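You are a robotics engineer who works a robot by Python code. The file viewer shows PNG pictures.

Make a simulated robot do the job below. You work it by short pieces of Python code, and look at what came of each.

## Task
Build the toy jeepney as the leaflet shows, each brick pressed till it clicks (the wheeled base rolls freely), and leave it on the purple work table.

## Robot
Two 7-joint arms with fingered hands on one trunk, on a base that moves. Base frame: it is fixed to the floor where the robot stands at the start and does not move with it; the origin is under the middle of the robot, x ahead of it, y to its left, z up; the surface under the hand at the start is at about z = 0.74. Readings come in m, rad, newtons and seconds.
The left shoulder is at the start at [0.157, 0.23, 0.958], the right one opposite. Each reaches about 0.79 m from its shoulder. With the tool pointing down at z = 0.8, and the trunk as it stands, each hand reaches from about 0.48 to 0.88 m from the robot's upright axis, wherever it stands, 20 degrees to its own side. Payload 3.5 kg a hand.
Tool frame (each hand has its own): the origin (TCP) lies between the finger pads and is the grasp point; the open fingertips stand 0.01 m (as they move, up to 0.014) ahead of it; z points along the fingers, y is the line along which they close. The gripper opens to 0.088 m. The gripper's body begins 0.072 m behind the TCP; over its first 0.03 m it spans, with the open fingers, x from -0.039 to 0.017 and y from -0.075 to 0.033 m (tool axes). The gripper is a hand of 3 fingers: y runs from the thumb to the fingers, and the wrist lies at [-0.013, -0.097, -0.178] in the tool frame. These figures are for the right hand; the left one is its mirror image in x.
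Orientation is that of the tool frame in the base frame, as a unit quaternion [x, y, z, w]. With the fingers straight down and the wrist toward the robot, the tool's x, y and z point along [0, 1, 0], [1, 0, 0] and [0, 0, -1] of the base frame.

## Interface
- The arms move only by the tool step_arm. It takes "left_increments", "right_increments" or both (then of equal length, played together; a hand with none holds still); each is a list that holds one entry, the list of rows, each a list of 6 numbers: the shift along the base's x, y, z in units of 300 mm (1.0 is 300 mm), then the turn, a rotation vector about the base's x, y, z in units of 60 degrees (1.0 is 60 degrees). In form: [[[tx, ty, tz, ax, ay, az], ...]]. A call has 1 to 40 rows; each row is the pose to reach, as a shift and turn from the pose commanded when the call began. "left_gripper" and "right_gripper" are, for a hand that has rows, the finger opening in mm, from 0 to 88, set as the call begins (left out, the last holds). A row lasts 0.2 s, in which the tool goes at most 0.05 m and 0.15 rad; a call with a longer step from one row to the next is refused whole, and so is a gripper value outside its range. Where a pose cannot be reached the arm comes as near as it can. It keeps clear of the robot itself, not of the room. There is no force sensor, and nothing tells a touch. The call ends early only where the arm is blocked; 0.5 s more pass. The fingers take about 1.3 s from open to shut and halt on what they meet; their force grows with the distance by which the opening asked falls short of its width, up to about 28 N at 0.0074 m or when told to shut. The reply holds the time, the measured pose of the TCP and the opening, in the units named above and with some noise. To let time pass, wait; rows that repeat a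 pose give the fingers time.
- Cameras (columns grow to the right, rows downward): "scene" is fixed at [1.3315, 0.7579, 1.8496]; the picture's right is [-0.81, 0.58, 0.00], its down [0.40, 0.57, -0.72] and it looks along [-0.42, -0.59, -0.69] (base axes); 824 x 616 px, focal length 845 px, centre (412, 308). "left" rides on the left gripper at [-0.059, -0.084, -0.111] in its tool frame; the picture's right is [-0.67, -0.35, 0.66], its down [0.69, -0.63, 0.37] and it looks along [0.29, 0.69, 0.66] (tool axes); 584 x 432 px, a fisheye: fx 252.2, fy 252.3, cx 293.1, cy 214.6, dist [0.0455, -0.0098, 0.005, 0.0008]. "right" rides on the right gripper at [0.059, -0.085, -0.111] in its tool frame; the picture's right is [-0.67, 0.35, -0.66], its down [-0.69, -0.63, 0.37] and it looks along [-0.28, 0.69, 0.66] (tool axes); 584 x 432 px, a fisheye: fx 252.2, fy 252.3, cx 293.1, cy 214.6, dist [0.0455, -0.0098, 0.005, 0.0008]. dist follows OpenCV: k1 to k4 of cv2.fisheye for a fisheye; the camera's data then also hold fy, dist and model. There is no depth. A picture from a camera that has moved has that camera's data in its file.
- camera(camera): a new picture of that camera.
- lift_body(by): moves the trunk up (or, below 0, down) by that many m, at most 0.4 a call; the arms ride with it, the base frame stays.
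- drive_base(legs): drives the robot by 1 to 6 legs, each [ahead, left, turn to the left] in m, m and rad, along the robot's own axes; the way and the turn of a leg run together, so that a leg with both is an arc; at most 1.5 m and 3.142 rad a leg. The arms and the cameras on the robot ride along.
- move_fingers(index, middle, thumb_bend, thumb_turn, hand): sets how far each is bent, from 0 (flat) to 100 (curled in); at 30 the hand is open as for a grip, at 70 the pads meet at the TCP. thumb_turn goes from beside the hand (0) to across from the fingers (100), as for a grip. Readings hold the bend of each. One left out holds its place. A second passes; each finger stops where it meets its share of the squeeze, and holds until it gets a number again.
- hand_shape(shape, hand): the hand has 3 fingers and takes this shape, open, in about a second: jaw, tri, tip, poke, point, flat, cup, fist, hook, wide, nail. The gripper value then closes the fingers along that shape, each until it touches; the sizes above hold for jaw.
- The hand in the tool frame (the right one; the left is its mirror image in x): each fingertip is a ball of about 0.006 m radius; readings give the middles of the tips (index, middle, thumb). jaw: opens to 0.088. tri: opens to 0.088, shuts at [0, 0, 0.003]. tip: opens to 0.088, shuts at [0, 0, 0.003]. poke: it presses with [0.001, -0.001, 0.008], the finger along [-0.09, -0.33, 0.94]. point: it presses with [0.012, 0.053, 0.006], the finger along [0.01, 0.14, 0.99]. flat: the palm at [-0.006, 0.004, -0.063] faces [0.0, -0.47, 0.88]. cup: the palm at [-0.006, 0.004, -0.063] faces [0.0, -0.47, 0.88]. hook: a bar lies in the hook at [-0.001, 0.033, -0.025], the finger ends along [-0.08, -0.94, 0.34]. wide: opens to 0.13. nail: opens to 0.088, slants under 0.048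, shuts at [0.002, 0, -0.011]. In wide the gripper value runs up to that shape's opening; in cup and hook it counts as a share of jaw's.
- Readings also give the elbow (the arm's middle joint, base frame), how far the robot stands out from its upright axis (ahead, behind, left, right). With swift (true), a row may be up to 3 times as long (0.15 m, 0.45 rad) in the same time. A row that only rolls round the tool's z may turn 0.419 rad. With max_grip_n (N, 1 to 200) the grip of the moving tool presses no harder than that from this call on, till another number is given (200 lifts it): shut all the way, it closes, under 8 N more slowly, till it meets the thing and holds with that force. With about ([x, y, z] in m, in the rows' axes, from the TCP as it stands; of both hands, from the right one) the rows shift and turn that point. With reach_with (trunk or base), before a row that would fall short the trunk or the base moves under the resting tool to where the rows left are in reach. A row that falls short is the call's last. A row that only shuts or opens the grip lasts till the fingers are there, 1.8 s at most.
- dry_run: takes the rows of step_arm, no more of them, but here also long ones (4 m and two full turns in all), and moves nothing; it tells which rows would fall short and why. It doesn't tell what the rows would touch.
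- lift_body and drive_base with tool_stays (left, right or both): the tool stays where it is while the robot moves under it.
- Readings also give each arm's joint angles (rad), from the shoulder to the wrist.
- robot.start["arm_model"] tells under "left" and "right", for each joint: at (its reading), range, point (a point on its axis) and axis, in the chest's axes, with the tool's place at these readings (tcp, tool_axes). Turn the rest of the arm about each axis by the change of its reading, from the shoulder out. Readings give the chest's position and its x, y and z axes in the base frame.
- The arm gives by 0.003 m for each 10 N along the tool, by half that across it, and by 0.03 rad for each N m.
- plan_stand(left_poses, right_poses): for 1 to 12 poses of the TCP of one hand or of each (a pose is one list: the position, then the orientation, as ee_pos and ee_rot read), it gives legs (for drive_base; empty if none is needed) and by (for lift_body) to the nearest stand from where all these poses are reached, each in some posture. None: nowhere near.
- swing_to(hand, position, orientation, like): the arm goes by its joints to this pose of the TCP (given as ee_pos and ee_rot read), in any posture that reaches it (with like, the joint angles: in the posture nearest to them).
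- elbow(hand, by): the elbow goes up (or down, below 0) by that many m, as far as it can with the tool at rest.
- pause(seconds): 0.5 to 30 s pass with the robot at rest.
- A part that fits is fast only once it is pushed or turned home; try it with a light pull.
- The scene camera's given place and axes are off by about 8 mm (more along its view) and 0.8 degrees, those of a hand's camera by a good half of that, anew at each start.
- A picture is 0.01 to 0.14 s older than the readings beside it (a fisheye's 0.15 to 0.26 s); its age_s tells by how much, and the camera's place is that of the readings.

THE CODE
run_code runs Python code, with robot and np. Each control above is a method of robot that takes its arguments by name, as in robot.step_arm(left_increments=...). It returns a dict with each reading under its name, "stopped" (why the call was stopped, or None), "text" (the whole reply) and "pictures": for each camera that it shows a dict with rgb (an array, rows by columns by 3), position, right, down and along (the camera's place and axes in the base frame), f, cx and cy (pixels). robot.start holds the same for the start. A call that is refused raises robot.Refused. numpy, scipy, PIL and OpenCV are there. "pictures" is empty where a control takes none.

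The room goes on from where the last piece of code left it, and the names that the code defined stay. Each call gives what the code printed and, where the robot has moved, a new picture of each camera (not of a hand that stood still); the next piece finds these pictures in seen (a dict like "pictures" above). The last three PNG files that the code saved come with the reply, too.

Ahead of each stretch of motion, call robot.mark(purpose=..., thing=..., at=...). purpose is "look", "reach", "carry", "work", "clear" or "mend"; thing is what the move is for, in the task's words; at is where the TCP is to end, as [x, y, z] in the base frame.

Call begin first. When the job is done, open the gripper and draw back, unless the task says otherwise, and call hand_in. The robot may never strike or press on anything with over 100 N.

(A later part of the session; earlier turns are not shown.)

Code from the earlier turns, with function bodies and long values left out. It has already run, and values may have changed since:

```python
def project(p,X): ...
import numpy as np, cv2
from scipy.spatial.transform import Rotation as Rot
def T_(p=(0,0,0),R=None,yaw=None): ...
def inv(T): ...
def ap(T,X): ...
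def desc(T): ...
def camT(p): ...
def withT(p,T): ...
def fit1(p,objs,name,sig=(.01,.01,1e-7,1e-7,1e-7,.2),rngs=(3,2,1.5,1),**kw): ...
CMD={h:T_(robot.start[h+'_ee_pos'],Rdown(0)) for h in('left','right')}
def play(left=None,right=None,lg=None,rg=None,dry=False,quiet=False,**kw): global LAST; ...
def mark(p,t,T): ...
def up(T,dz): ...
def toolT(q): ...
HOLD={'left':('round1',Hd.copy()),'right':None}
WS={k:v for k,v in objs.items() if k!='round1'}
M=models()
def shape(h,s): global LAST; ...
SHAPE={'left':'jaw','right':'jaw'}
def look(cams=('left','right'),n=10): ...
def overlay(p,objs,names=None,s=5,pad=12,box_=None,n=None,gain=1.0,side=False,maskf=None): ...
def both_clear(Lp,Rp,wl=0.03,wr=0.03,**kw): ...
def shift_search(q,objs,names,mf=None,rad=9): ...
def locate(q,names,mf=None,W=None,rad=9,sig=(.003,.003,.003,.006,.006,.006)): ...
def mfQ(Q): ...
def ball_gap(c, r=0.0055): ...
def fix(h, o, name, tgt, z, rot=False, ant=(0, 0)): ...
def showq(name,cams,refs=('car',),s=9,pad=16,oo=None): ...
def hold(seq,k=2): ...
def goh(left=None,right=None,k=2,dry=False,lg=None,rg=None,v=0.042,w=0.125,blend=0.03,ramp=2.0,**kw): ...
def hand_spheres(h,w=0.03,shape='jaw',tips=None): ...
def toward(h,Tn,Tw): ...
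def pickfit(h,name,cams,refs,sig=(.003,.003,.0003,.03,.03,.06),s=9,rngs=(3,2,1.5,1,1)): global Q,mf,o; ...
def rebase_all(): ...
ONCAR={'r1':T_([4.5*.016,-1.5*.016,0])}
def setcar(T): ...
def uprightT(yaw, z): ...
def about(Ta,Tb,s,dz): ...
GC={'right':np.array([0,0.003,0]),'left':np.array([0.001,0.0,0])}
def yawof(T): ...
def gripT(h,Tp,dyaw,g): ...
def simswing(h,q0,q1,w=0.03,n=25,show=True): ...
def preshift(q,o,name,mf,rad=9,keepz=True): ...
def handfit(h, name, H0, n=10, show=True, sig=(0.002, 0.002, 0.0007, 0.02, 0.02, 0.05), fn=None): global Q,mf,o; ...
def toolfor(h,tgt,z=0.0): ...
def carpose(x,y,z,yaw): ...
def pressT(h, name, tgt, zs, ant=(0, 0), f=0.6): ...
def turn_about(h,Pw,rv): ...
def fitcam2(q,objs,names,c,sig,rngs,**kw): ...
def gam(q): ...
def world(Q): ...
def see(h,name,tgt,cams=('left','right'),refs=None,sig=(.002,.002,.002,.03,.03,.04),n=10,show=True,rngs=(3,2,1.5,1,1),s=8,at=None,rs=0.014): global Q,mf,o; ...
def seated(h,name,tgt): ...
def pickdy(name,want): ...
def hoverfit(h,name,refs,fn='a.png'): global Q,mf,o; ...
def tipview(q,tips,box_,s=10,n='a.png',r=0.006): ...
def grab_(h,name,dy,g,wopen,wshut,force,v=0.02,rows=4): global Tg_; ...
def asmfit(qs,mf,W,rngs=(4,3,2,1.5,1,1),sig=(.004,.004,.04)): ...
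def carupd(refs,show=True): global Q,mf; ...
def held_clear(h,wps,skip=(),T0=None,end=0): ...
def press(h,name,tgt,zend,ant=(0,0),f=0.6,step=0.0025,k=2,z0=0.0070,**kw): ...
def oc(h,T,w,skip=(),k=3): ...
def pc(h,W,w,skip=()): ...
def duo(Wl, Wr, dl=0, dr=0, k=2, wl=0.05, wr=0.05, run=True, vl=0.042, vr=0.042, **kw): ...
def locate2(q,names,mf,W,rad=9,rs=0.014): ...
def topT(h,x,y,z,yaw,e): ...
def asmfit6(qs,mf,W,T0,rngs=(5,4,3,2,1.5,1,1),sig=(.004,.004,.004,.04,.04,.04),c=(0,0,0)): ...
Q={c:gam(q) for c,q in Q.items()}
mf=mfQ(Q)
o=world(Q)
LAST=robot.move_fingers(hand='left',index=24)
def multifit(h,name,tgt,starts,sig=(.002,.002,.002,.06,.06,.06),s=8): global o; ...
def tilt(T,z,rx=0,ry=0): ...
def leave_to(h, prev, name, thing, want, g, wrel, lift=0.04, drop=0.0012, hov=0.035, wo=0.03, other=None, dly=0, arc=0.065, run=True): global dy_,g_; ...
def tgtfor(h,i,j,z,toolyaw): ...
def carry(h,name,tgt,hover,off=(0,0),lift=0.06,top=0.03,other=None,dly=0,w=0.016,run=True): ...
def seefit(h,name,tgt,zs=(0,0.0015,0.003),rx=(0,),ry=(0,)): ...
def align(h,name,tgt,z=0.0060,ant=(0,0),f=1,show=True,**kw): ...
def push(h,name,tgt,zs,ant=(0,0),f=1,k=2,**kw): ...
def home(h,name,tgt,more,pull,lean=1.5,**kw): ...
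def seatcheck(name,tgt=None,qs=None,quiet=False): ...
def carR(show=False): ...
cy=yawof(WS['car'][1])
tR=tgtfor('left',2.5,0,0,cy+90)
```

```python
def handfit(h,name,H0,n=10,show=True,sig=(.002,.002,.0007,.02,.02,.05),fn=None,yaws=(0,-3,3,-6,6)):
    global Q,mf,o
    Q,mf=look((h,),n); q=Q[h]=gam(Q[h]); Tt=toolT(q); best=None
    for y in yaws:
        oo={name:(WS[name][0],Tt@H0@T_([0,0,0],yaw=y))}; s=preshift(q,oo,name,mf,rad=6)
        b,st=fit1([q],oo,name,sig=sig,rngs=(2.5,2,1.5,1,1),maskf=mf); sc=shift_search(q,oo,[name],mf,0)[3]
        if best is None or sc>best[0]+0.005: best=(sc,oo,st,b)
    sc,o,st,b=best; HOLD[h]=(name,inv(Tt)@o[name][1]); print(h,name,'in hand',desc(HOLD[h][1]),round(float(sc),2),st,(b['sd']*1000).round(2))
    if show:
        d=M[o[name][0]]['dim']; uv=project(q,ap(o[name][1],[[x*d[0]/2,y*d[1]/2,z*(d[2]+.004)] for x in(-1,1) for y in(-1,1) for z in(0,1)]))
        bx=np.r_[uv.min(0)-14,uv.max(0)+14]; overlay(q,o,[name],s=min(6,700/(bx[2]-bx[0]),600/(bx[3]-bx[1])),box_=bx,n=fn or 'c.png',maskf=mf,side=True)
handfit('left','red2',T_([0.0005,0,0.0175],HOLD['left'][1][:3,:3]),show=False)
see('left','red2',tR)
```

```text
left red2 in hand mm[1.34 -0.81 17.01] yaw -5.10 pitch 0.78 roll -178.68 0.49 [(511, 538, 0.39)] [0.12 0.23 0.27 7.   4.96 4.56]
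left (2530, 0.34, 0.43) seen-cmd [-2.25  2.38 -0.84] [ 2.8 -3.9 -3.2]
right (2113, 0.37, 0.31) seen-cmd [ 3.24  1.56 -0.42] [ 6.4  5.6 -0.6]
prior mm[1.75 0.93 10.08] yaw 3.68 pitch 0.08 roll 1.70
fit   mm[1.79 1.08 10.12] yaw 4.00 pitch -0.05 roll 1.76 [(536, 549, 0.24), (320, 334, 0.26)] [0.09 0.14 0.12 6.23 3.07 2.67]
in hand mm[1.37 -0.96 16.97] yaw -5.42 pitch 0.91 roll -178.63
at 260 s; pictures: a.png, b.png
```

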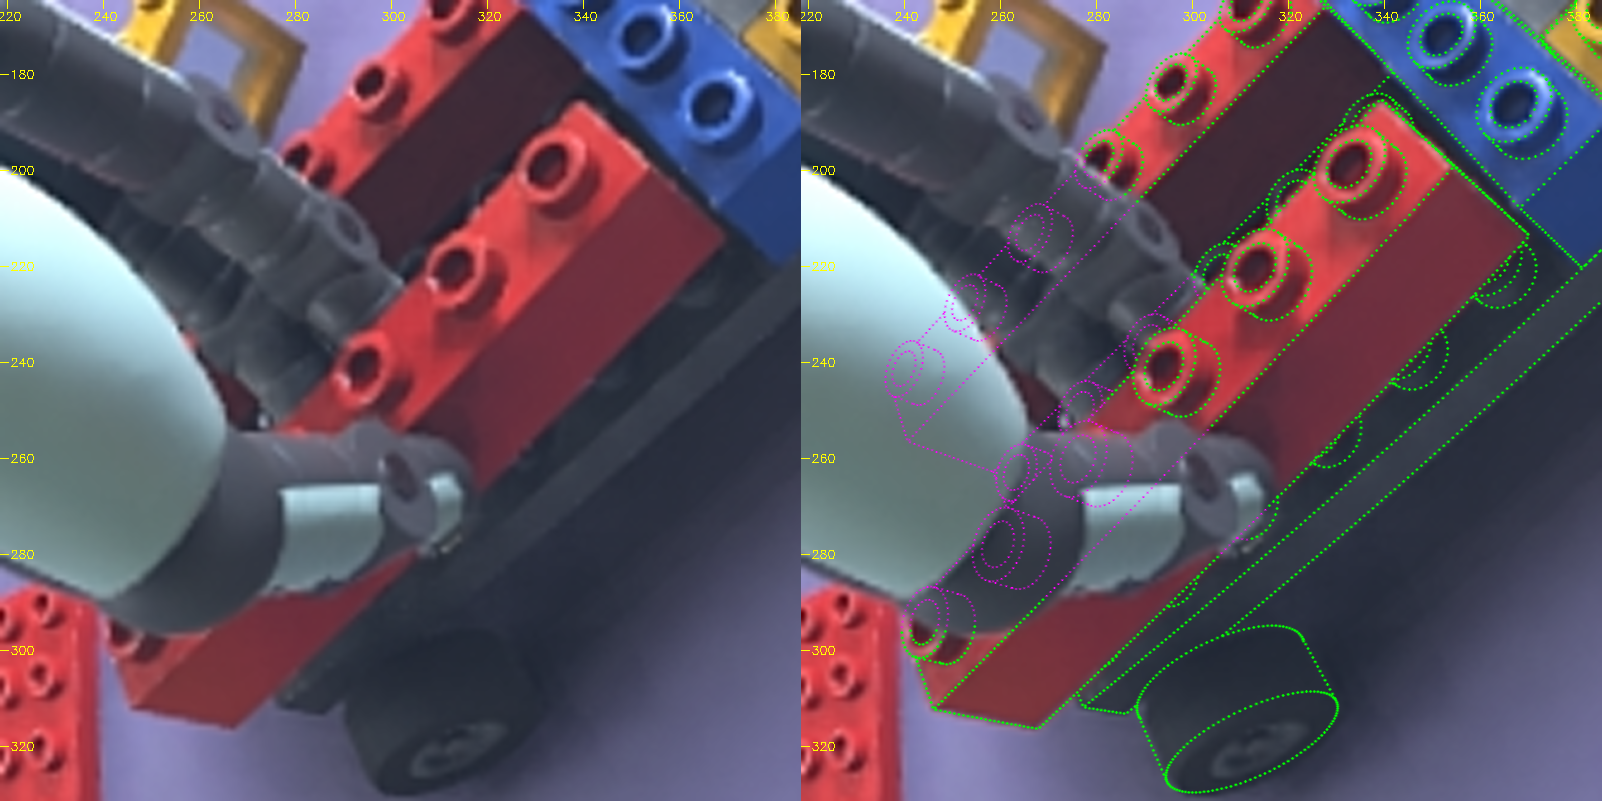

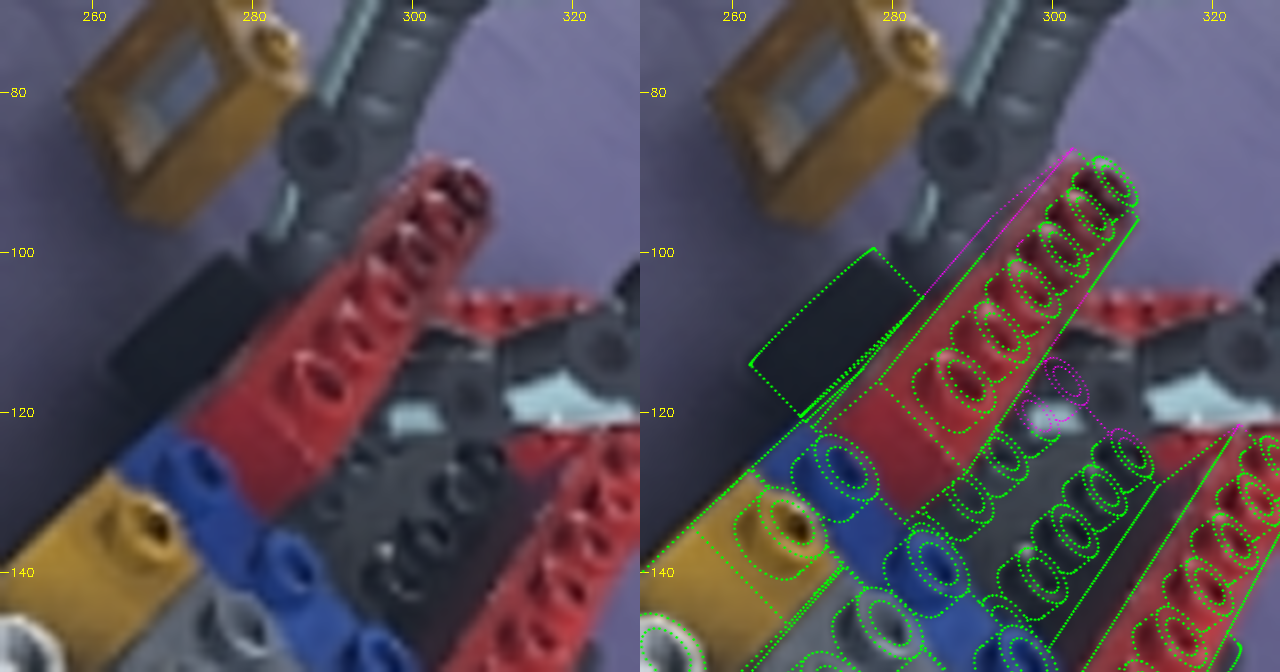

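```python
mark('work','red 1x6 brick',toolfor('left',tR))
align('left','red2',tR,z=0.0060,ant=(0.0002,0))
```

```text
left (2560, 0.32, 0.44) seen-cmd [-1.4   1.03 -1.8 ] [ 3.4 -4.1  0.7]
right (2074, 0.35, 0.31) seen-cmd [ 3.2   1.42 -0.39] [ 6.6  4.8 -0.6]
prior mm[1.22 1.22 5.04] yaw 0.23 pitch 0.05 roll -0.01
fit   mm[1.57 1.18 4.90] yaw -3.52 pitch 0.70 roll -0.45 [(514, 524, 0.24), (338, 344, 0.32)] [0.09 0.14 0.12 6.2  2.92 2.46]
in hand mm[1.72 -0.95 17.10] yaw -1.69 pitch 0.17 roll -179.00
at 261 s; pictures: scene, left, a.png, b.png
```

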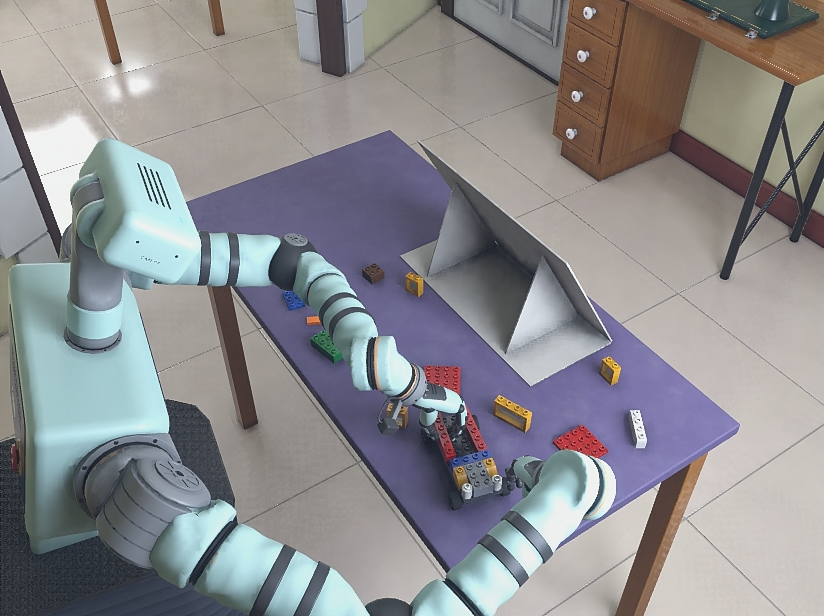

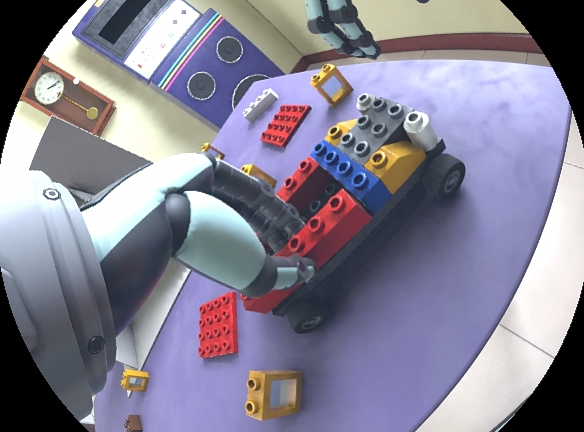

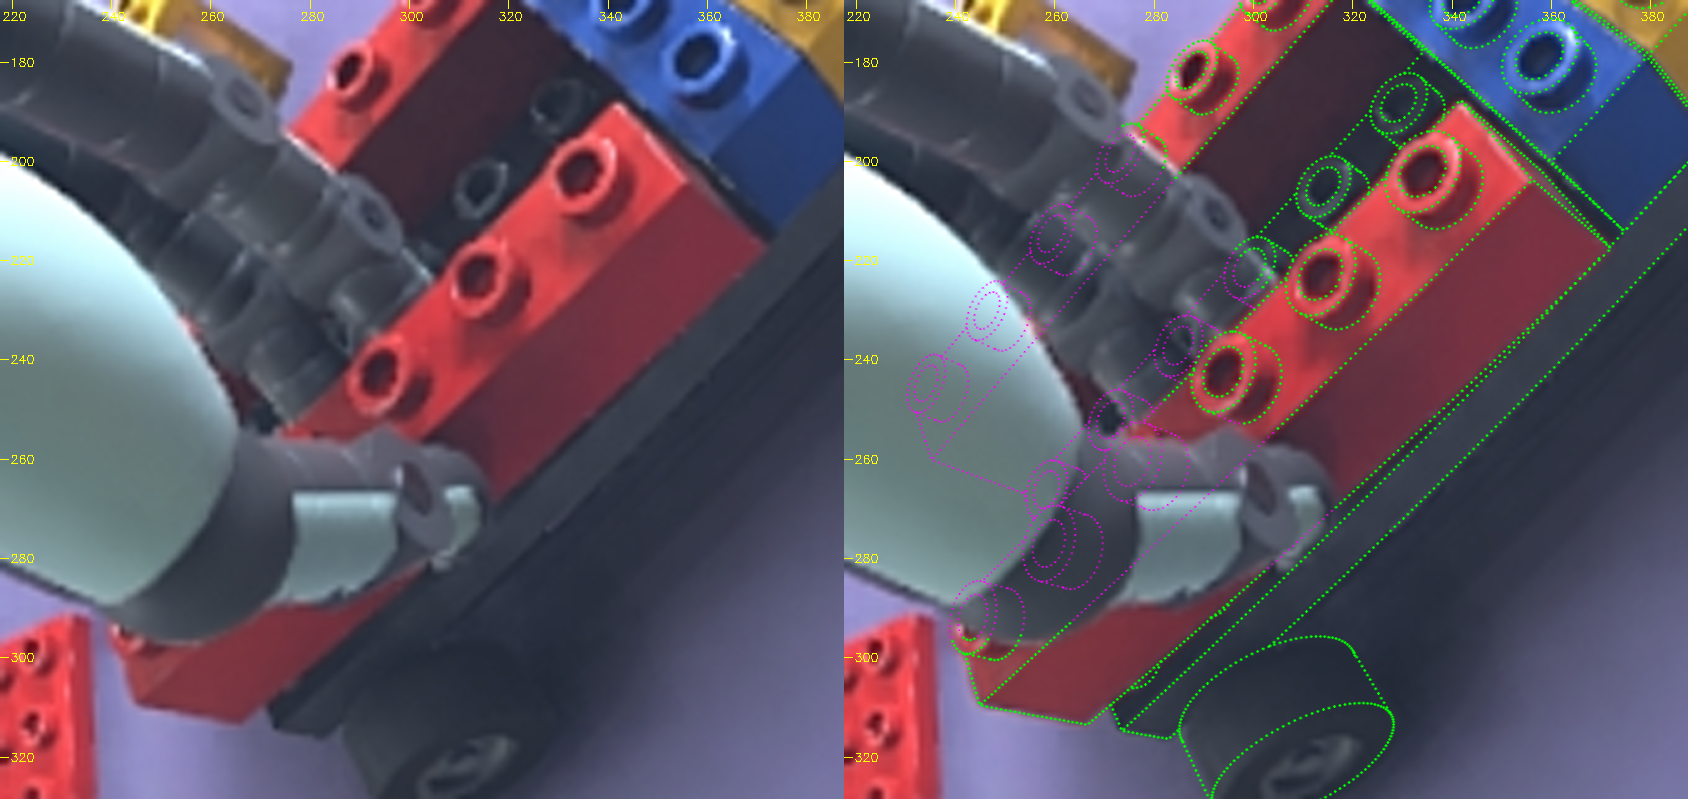

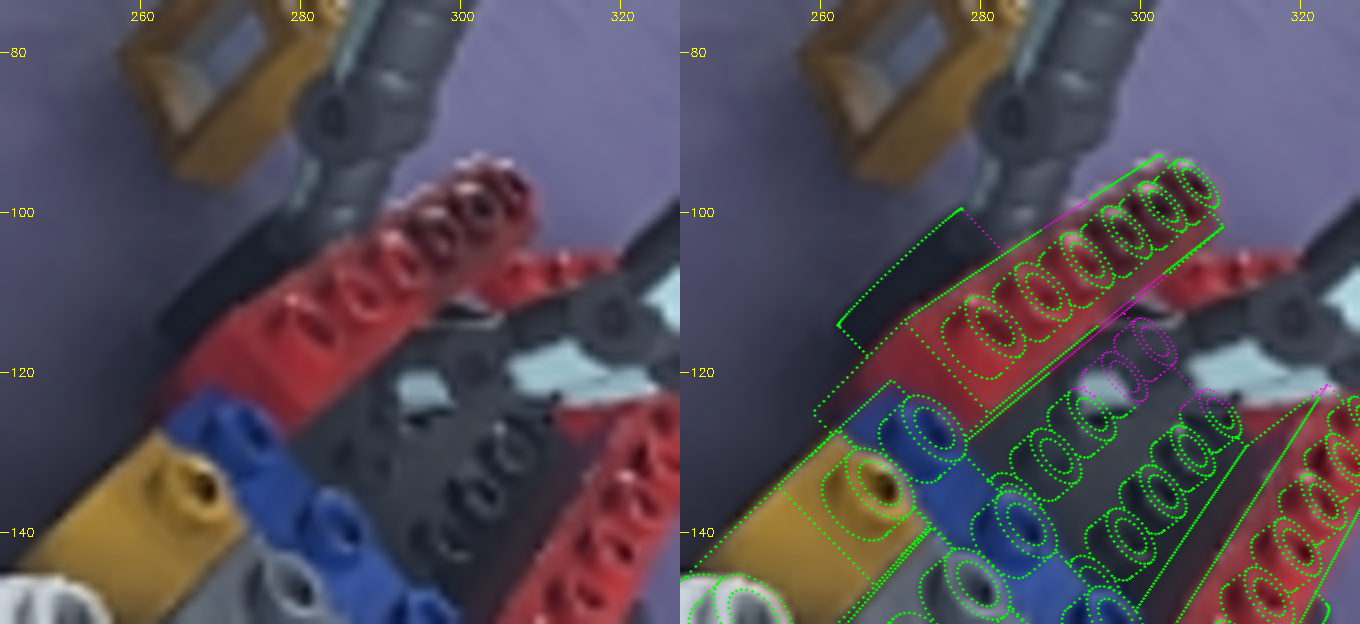

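```python
play(left=[up(CMD['left'],0.0017)],quiet=True); o['red2']=('b16',up(o['red2'][1],0.0017)); Q['left']=withT(Q['left'],up(camT(Q['left']),0.0017))
align('left','red2',tR,z=0.0062,ant=(0.0001,0))
```

```text
left (2557, 0.33, 0.44) seen-cmd [-1.71  0.79 -0.98] [ 1.6 -6.  -0.9]
right (2074, 0.36, 0.31) seen-cmd [ 3.26  1.57 -0.53] [ 6.4  4.3 -1.8]
prior mm[0.45 -0.18 7.02] yaw -0.10 pitch -0.07 roll 0.15
fit   mm[0.41 -0.21 6.91] yaw -0.28 pitch 0.35 roll 0.12 [(511, 522, 0.25), (303, 314, 0.27)] [0.1  0.14 0.13 6.36 3.04 2.48]
in hand mm[1.68 -0.92 17.21] yaw -1.51 pitch -0.26 roll -179.04
at 263 s; pictures: scene, left, a.png, b.png
```

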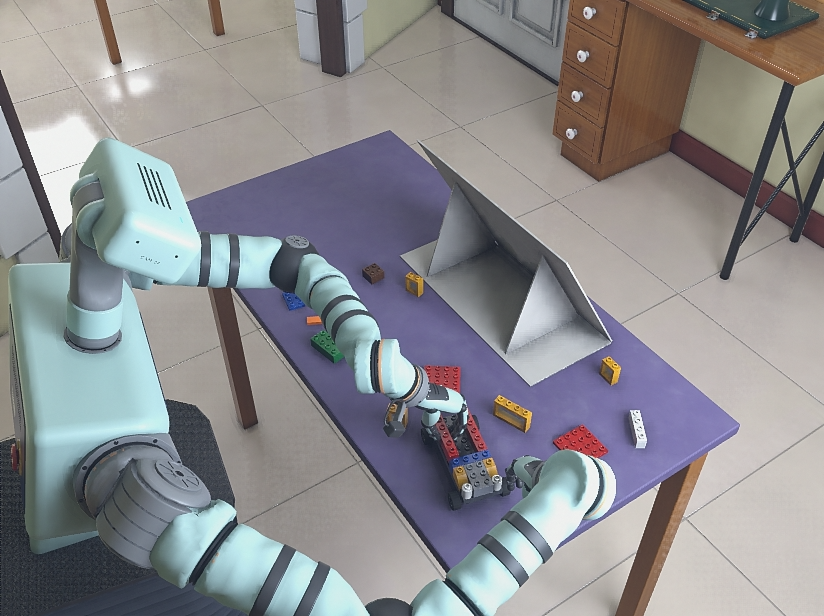

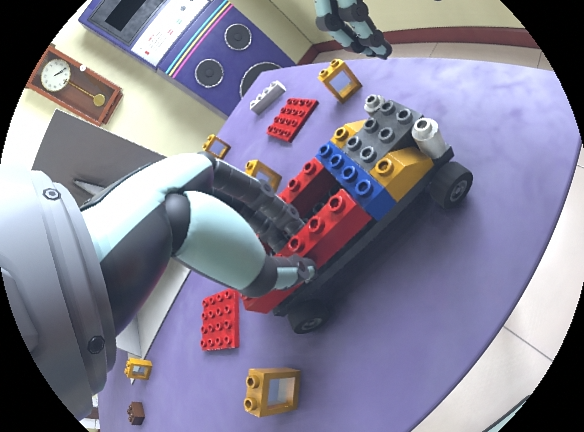

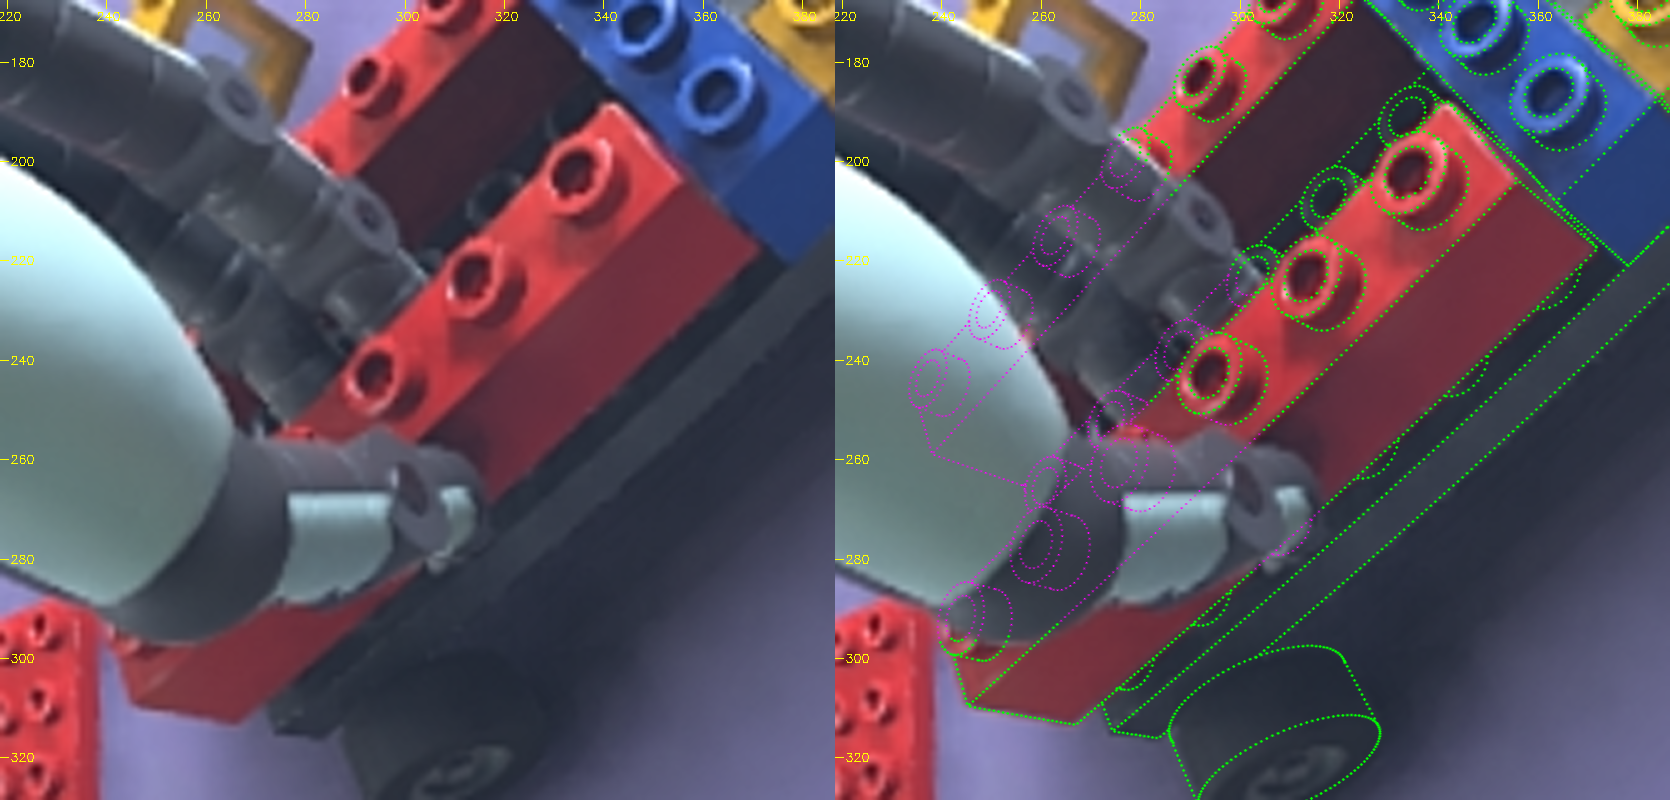

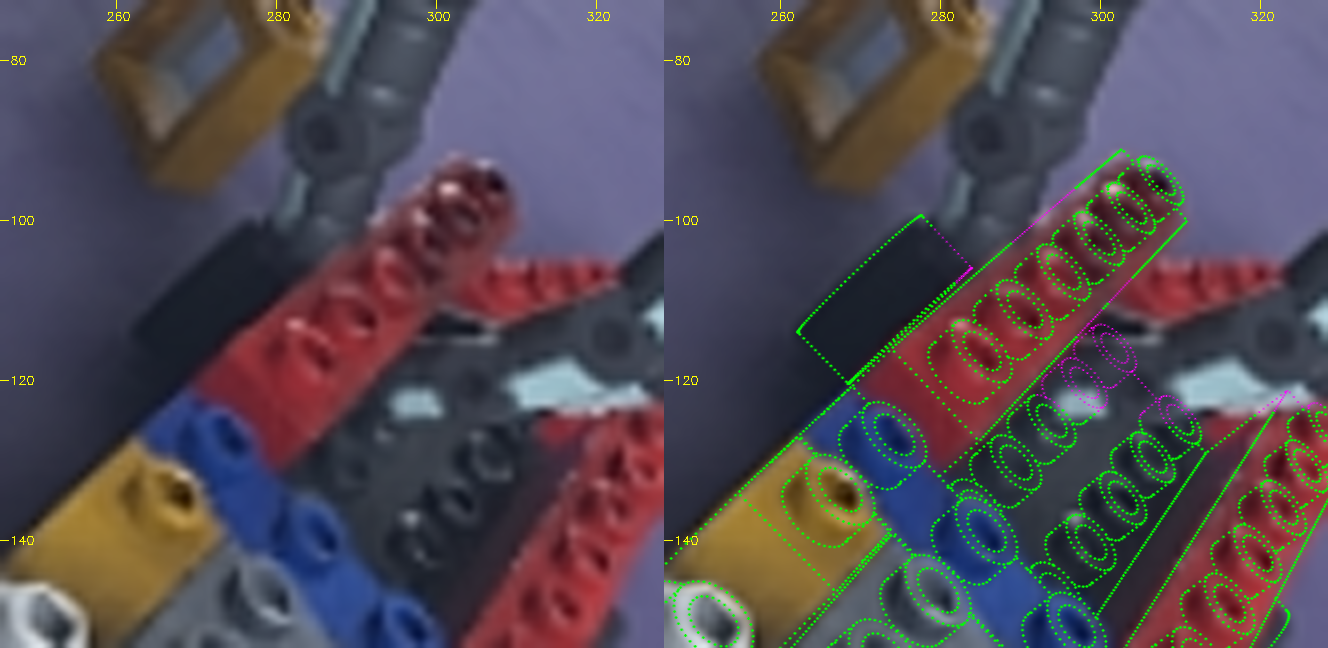

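```python
def seefit(h,name,tgt,zs=(0,0.002,0.004),rx=(0,),ry=(0,),cams=('left','right')):
    global Q,mf,o
    refs=['car']+list(ONCAR); Q,mf=look(cams,10); Q={c:gam(q) for c,q in Q.items()}; W=world(Q); W[name]=(WS[name][0],up(tgt,zs[len(zs)//2]))
    for c in cams:
        Q[c]=locate2(Q[c],refs,mf,W); print(c,Q[c]['fit'],'seen-cmd',((toolT(Q[c])[:3,3]-CMD[c][:3,3])*1000).round(2),(Rot.from_matrix(toolT(Q[c])[:3,:3]@CMD[c][:3,:3].T).as_rotvec()*1000).round(1))
    mf=mfQ(Q); multifit(h,name,tgt,[tilt(tgt,z,a,b) for z in zs for a in rx for b in ry],sig=(.002,.002,.002,.04,.04,.04))
r=push('left','red2',tR,[0.0058,0.0045,0.003,0.001,-0.001,-0.0035,-0.006],ant=(-0.0001,0))
seefit('left','red2',tR,rx=(-3,0,3))
```

```text
t=264.8 stopped: None
  left [0.8063, 0.1314, 0.7884] err mm [-1.8  1.6  6.5] rot mrad [1. 1. 3.] w 0.012 tips [[-7.5, 10.5, 1.8], [6.8, 10.8, 1.9], [1.0, -11.8, 2.6]]
left (2586, 0.34, 0.45) seen-cmd [-2.    0.72  4.08] [ 0.6 -2.1  0.3]
right (1987, 0.35, 0.32) seen-cmd [ 3.76  0.24 -0.42] [ 6.8  3.4 -5.6]
fit   mm[0.13 -0.19 1.04] yaw 0.02 pitch -1.08 roll -0.74 0.68 [(481, 497, 0.24), (310, 319, 0.3)]
in hand mm[1.73 -1.00 15.23] yaw -1.44 pitch 0.70 roll -179.59
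at 265 s; pictures: scene, left, a.png, b.png
```

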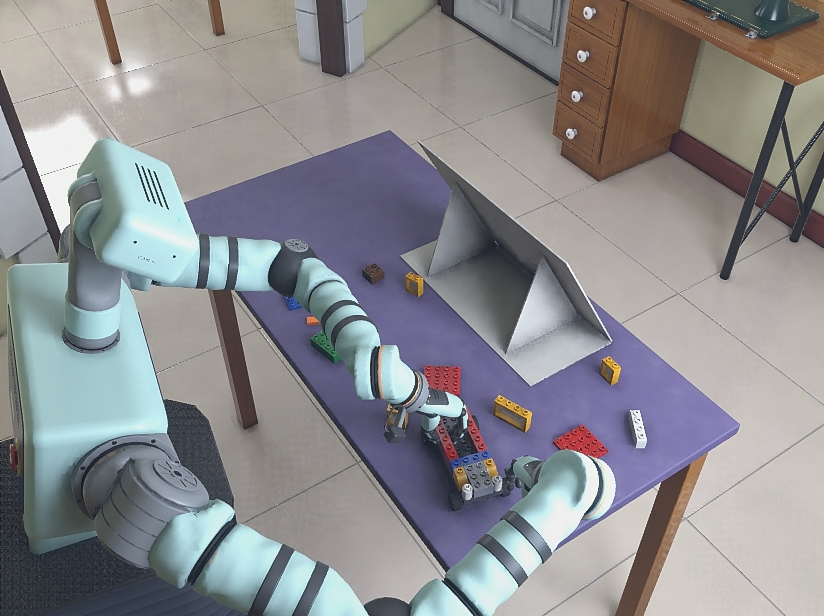

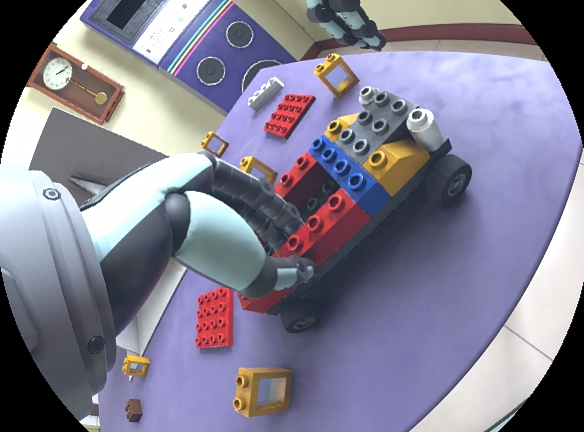

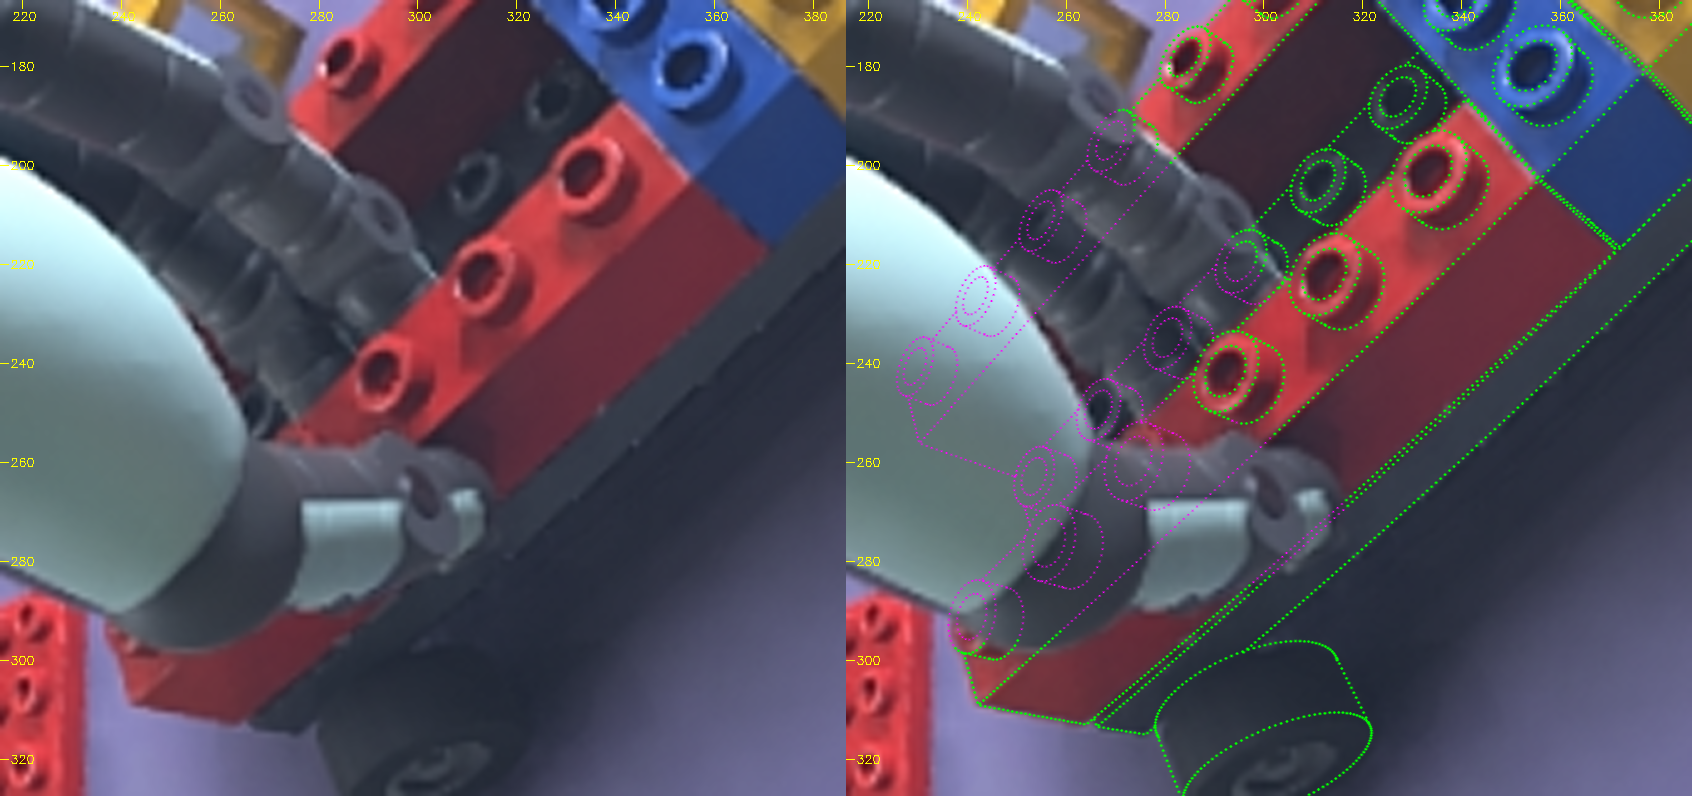

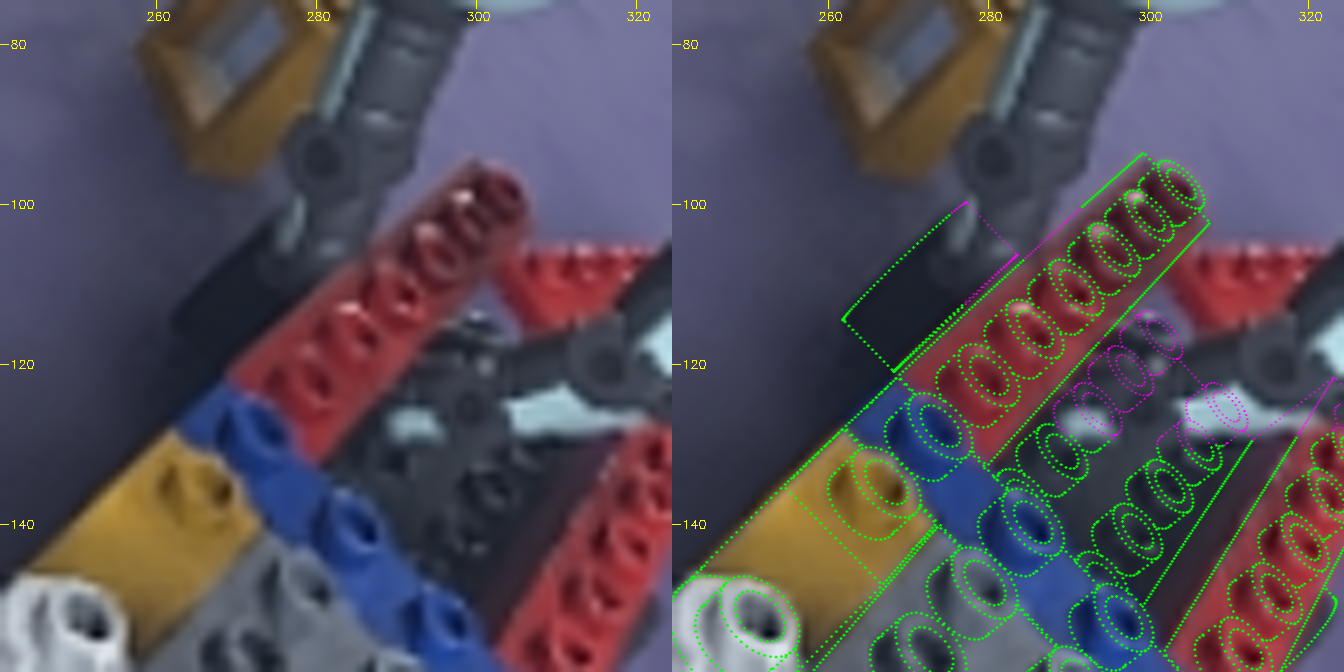

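```python
home('left','red2',tR,0.006,0.0130); seatcheck('red2',tR); seatcheck('red2',tR,[Q['left']])
```

```text
t=266.3 stopped: None
  left [0.8068, 0.1311, 0.7863] err mm [-0.9  1.6 10.4] rot mrad [ 4.  1. -2.] w 0.0123 tips [[-7.5, 9.9, 3.5], [6.8, 10.8, 1.9], [0.3, -11.5, 2.2]]
left (2556, 0.33, 0.46) seen-cmd [-1.59  0.56 -2.16] [ 10.7  -3.7 -16.7]
right (2239, 0.32, 0.36) seen-cmd [4.73 1.35 0.69] [ 18.7   8.3 -14.3]
prior mm[0.00 0.00 0.00] yaw 0.00 pitch 0.00 roll 0.00
fit   mm[0.21 0.09 0.26] yaw 0.14 pitch -0.26 roll 0.25 [(497, 512, 0.25), (352, 357, 0.29)] [0.1  0.14 0.13 6.2  3.11 2.5 ]
in hand mm[1.94 -0.94 16.75] yaw -2.54 pitch 0.48 roll -178.51
red2 gap mm (rear-near, rear-far, front-near, front-far) [0.27 0.25 0.23 0.21] [(494, 509, 0.28), (350, 356, 0.28)] sd 0.12
red2 gap mm (rear-near, rear-far, front-near, front-far) [0.37 0.41 0.29 0.34] [(494, 508, 0.27)] sd 0.16
at 268 s; pictures: scene, a.png, b.png
```

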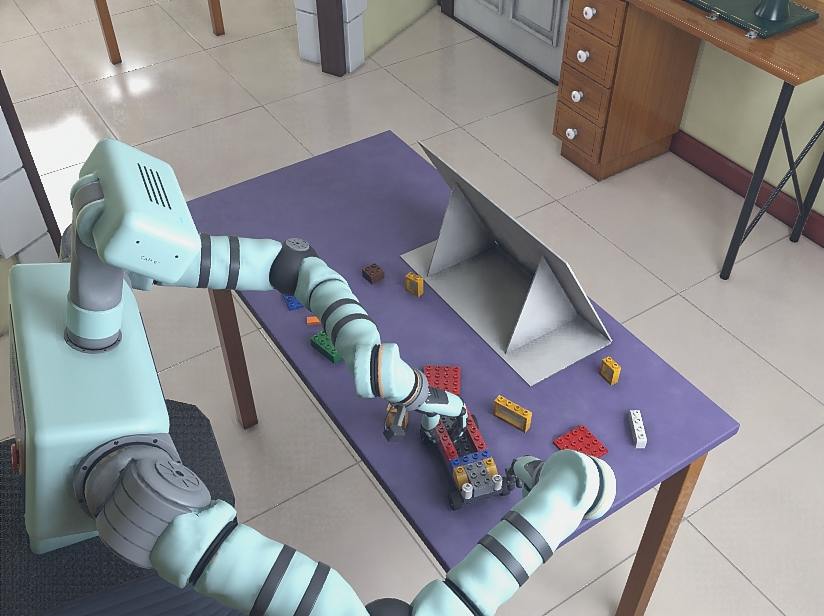

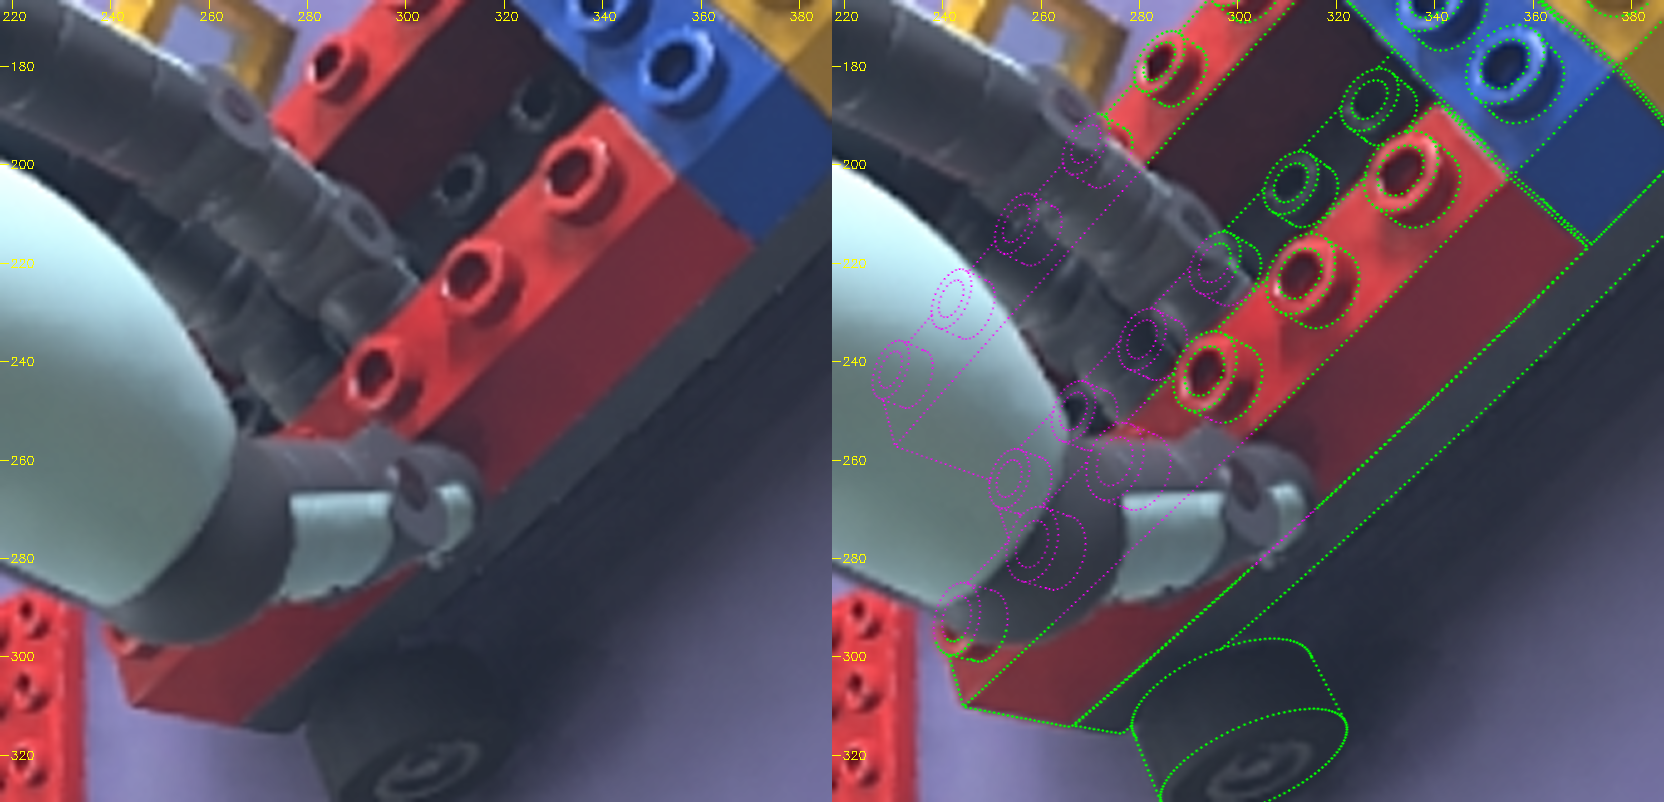

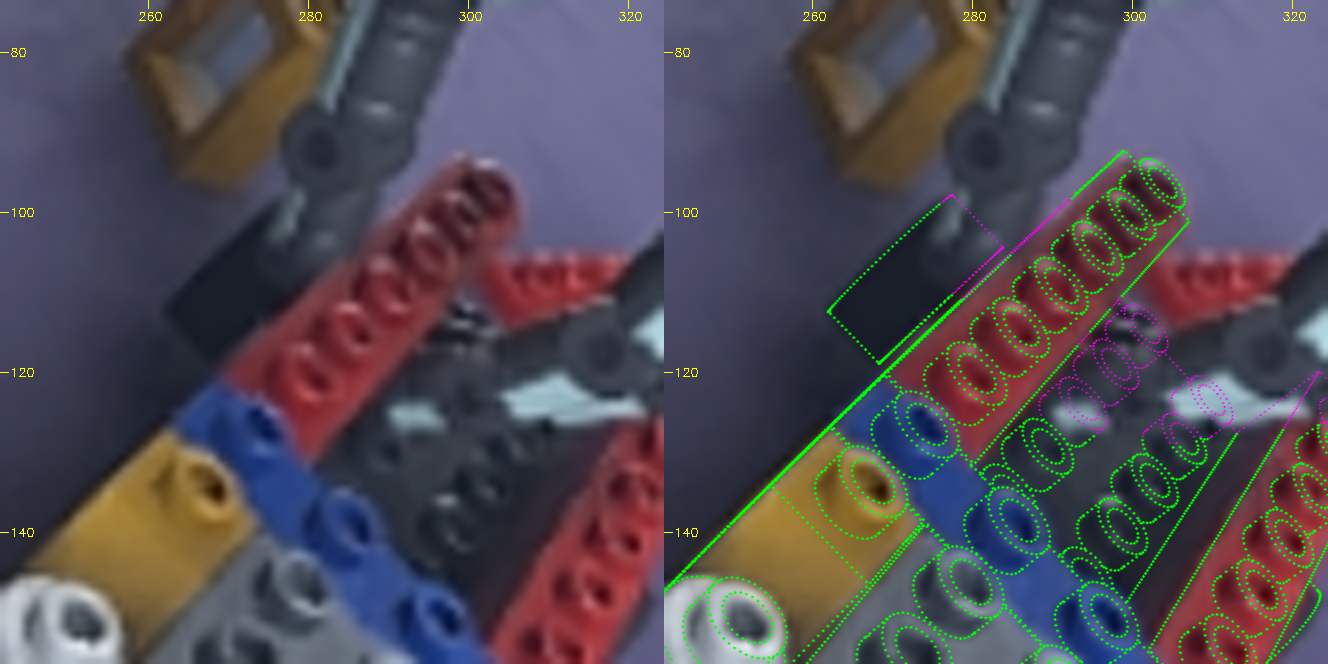

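```python
seated('left','red2',tR)
r=leave_to('left','red2','bplate','blue 2x3 plate',167,(0,0,0.0095),26,wo=0.044,hov=0.032)
if r:
    shape('left','tip'); hoverfit('left','bplate',('green','tile','brown','winB')); print(LAST['left_fingertips'])
```

```text
mm[818.85 -329.14 748.02] yaw -103.55 pitch 0.00 roll -180.00 at grip [(51, 'tile'), (100, 'brown'), (101, 'green')] way [('car', 7), ('red1', 8), ('blue', 33), ('winA', 41)]
hand gap 98
every row is in reach
t=273.5 stopped: None
  left [0.8183, -0.3281, 0.7802] err mm [-0.5  1.   0.2] rot mrad [ 3. -0.  1.] w 0.0259 tips [[-8.9, 19.3, 4.4], [6.6, 18.9, 3.5], [0.3, -20.0, 2.1]]
[0.625, 1.881, -0.737, 2.426, 0.963, -0.909, 1.593] tri
left (1883, 0.29, 0.41) seen-cmd [-0.57  0.11 -0.21] [-2.5 -2.7  2.9]
bplate moved mm[0.43 0.08 0.00] yaw 0.06 pitch 0.00 roll 0.00 [(570, 608, 0.27)] [0.08 0.07 0.   0.   0.   4.53]
[[-0.0017, 0.0471, 0.0028], [0.008, -0.0035, -0.0365], [0.0004, -0.0499, 0.0005]]
at 274 s; pictures: scene, left, a.png
```

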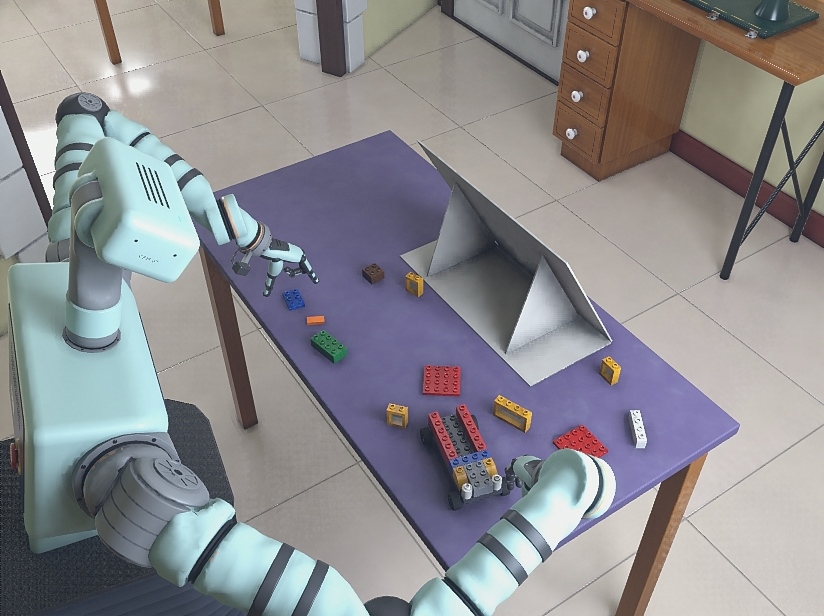

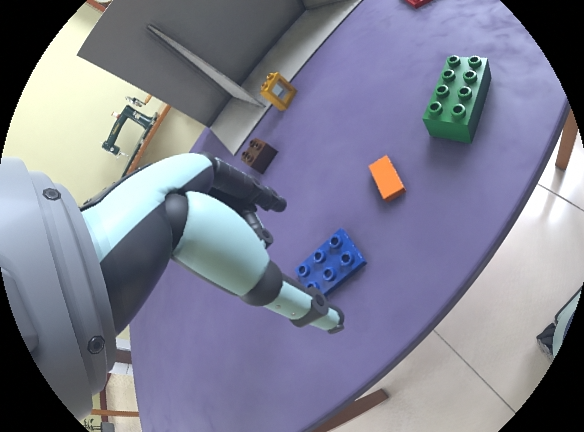

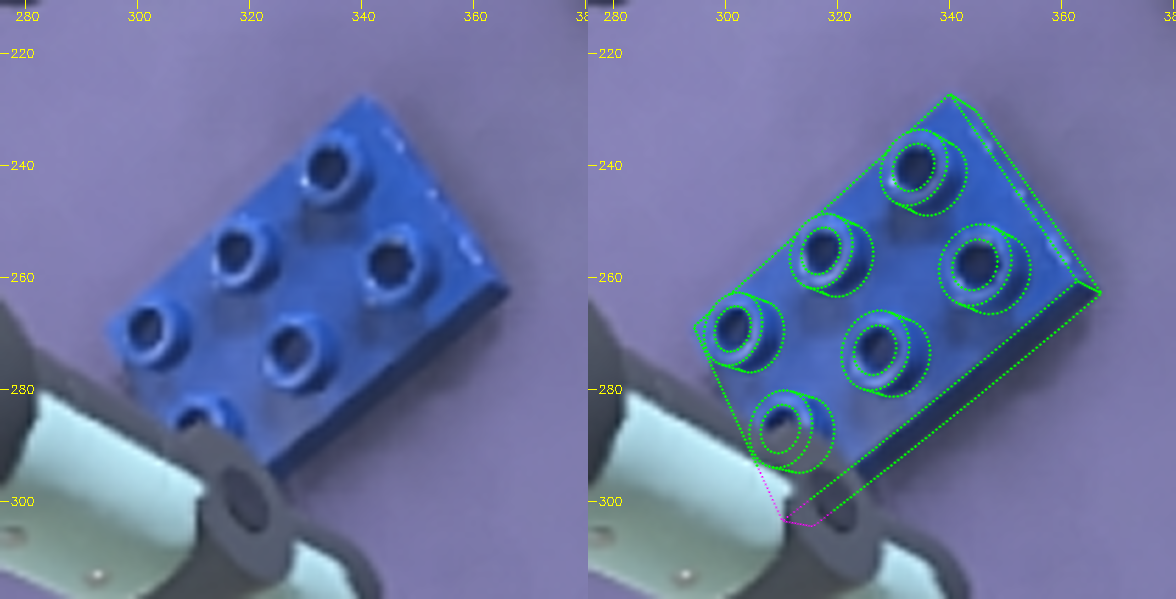

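```python
import inspect
print(GC, SHAPE, dy_, g_, HOLD, {k:desc(v) for k,v in CMD.items()})
print({k:(v[0],desc(v[1])) for k,v in WS.items()})
```

```text
{'right': array([0.    , 0.0022, 0.    ]), 'left': array([0.0004, 0.0013, 0.    ])} {'left': 'tip', 'right': 'tri'} 270 (0, 0, 0.0095) {'left': None, 'right': None} {'left': 'mm[818.85 -329.14 780.02] yaw -103.55 pitch 0.00 roll -180.00', 'right': 'mm[801.06 310.40 814.66] yaw -20.00 pitch 0.00 roll 180.00'}
{'car': ('car', 'mm[793.35 166.44 769.66] yaw 72.20 pitch 0.00 roll 0.00'), 'round2': ('round', 'mm[792.50 242.33 769.66] yaw 72.20 pitch 0.00 roll 0.00'), 'slope1': ('slope', 'mm[785.17 219.47 769.66] yaw 72.20 pitch 0.00 roll 0.00'), 'slope2': ('slope', 'mm[830.87 204.80 769.66] yaw 72.20 pitch 0.00 roll 0.00'), 'grey': ('b23', 'mm[810.46 219.76 769.66] yaw -107.80 pitch 0.00 roll 0.00'), 'blue': ('b14', 'mm[800.68 189.29 769.66] yaw -17.80 pitch 0.00 roll 0.00'), 'red1': ('b16', 'mm[760.72 143.30 769.66] yaw -107.80 pitch 0.00 roll 0.00'), 'red2': ('b16', 'mm[806.42 128.63 769.66] yaw -107.80 pitch 0.00 roll 0.00'), 'bplate': ('p23', 'mm[817.46 -329.66 738.52] yaw -103.49 pitch 0.00 roll 0.00'), 'tile': ('tile', 'mm[813.25 -255.57 738.52] yaw -29.97 pitch 0.00 roll 0.00'), 'scr': ('scr', 'mm[672.65 142.57 738.52] yaw -72.88 pitch 0.00 roll 0.00'), 'winA': ('win', 'mm[829.52 33.31 738.52] yaw -52.23 pitch 0.00 roll 0.00'), 'winB': ('win', 'mm[613.82 -213.12 738.52] yaw -76.09 pitch 0.00 roll 0.00'), 'winC': ('win', 'mm[694.02 297.49 738.52] yaw -115.47 pitch 0.00 roll 0.00'), 'winD': ('win', 'mm[471.24 170.32 738.52] yaw -94.34 pitch 0.00 roll 0.00'), 'roofA': ('p44', 'mm[713.33 3.99 738.52] yaw -129.39 pitch 0.00 roll 0.00'), 'roofB': ('p44', 'mm[617.88 250.95 738.52] yaw -93.60 pitch 0.00 roll 0.00'), 'green':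 ('b24', 'mm[832.44 -177.69 738.52] yaw -81.08 pitch 0.00 roll 0.00'), 'brown': ('b22', 'mm[654.46 -295.44 738.52] yaw -88.70 pitch 0.00 roll 0.00'), 'white': ('b14', 'mm[520.22 283.50 738.52] yaw -126.32 pitch 0.00 roll 0.00'), 'r1': ('round', 'mm[838.20 227.66 769.66] yaw 72.20 pitch 0.00 roll 0.00')}
at 274 s; pictures: none, as the robot has not moved
```

```python
from PIL import Image
for c,fn in zip(('scene','left','right'),'abc'):
    p=robot.camera(camera=c)['pictures'][c]
    im=Image.fromarray(p['rgb']); im=im.resize((int(im.width*1.7),int(im.height*1.7)),Image.LANCZOS); im.save(fn+'.png')
```

```text
at 274 s; pictures: a.png, b.png, c.png
```

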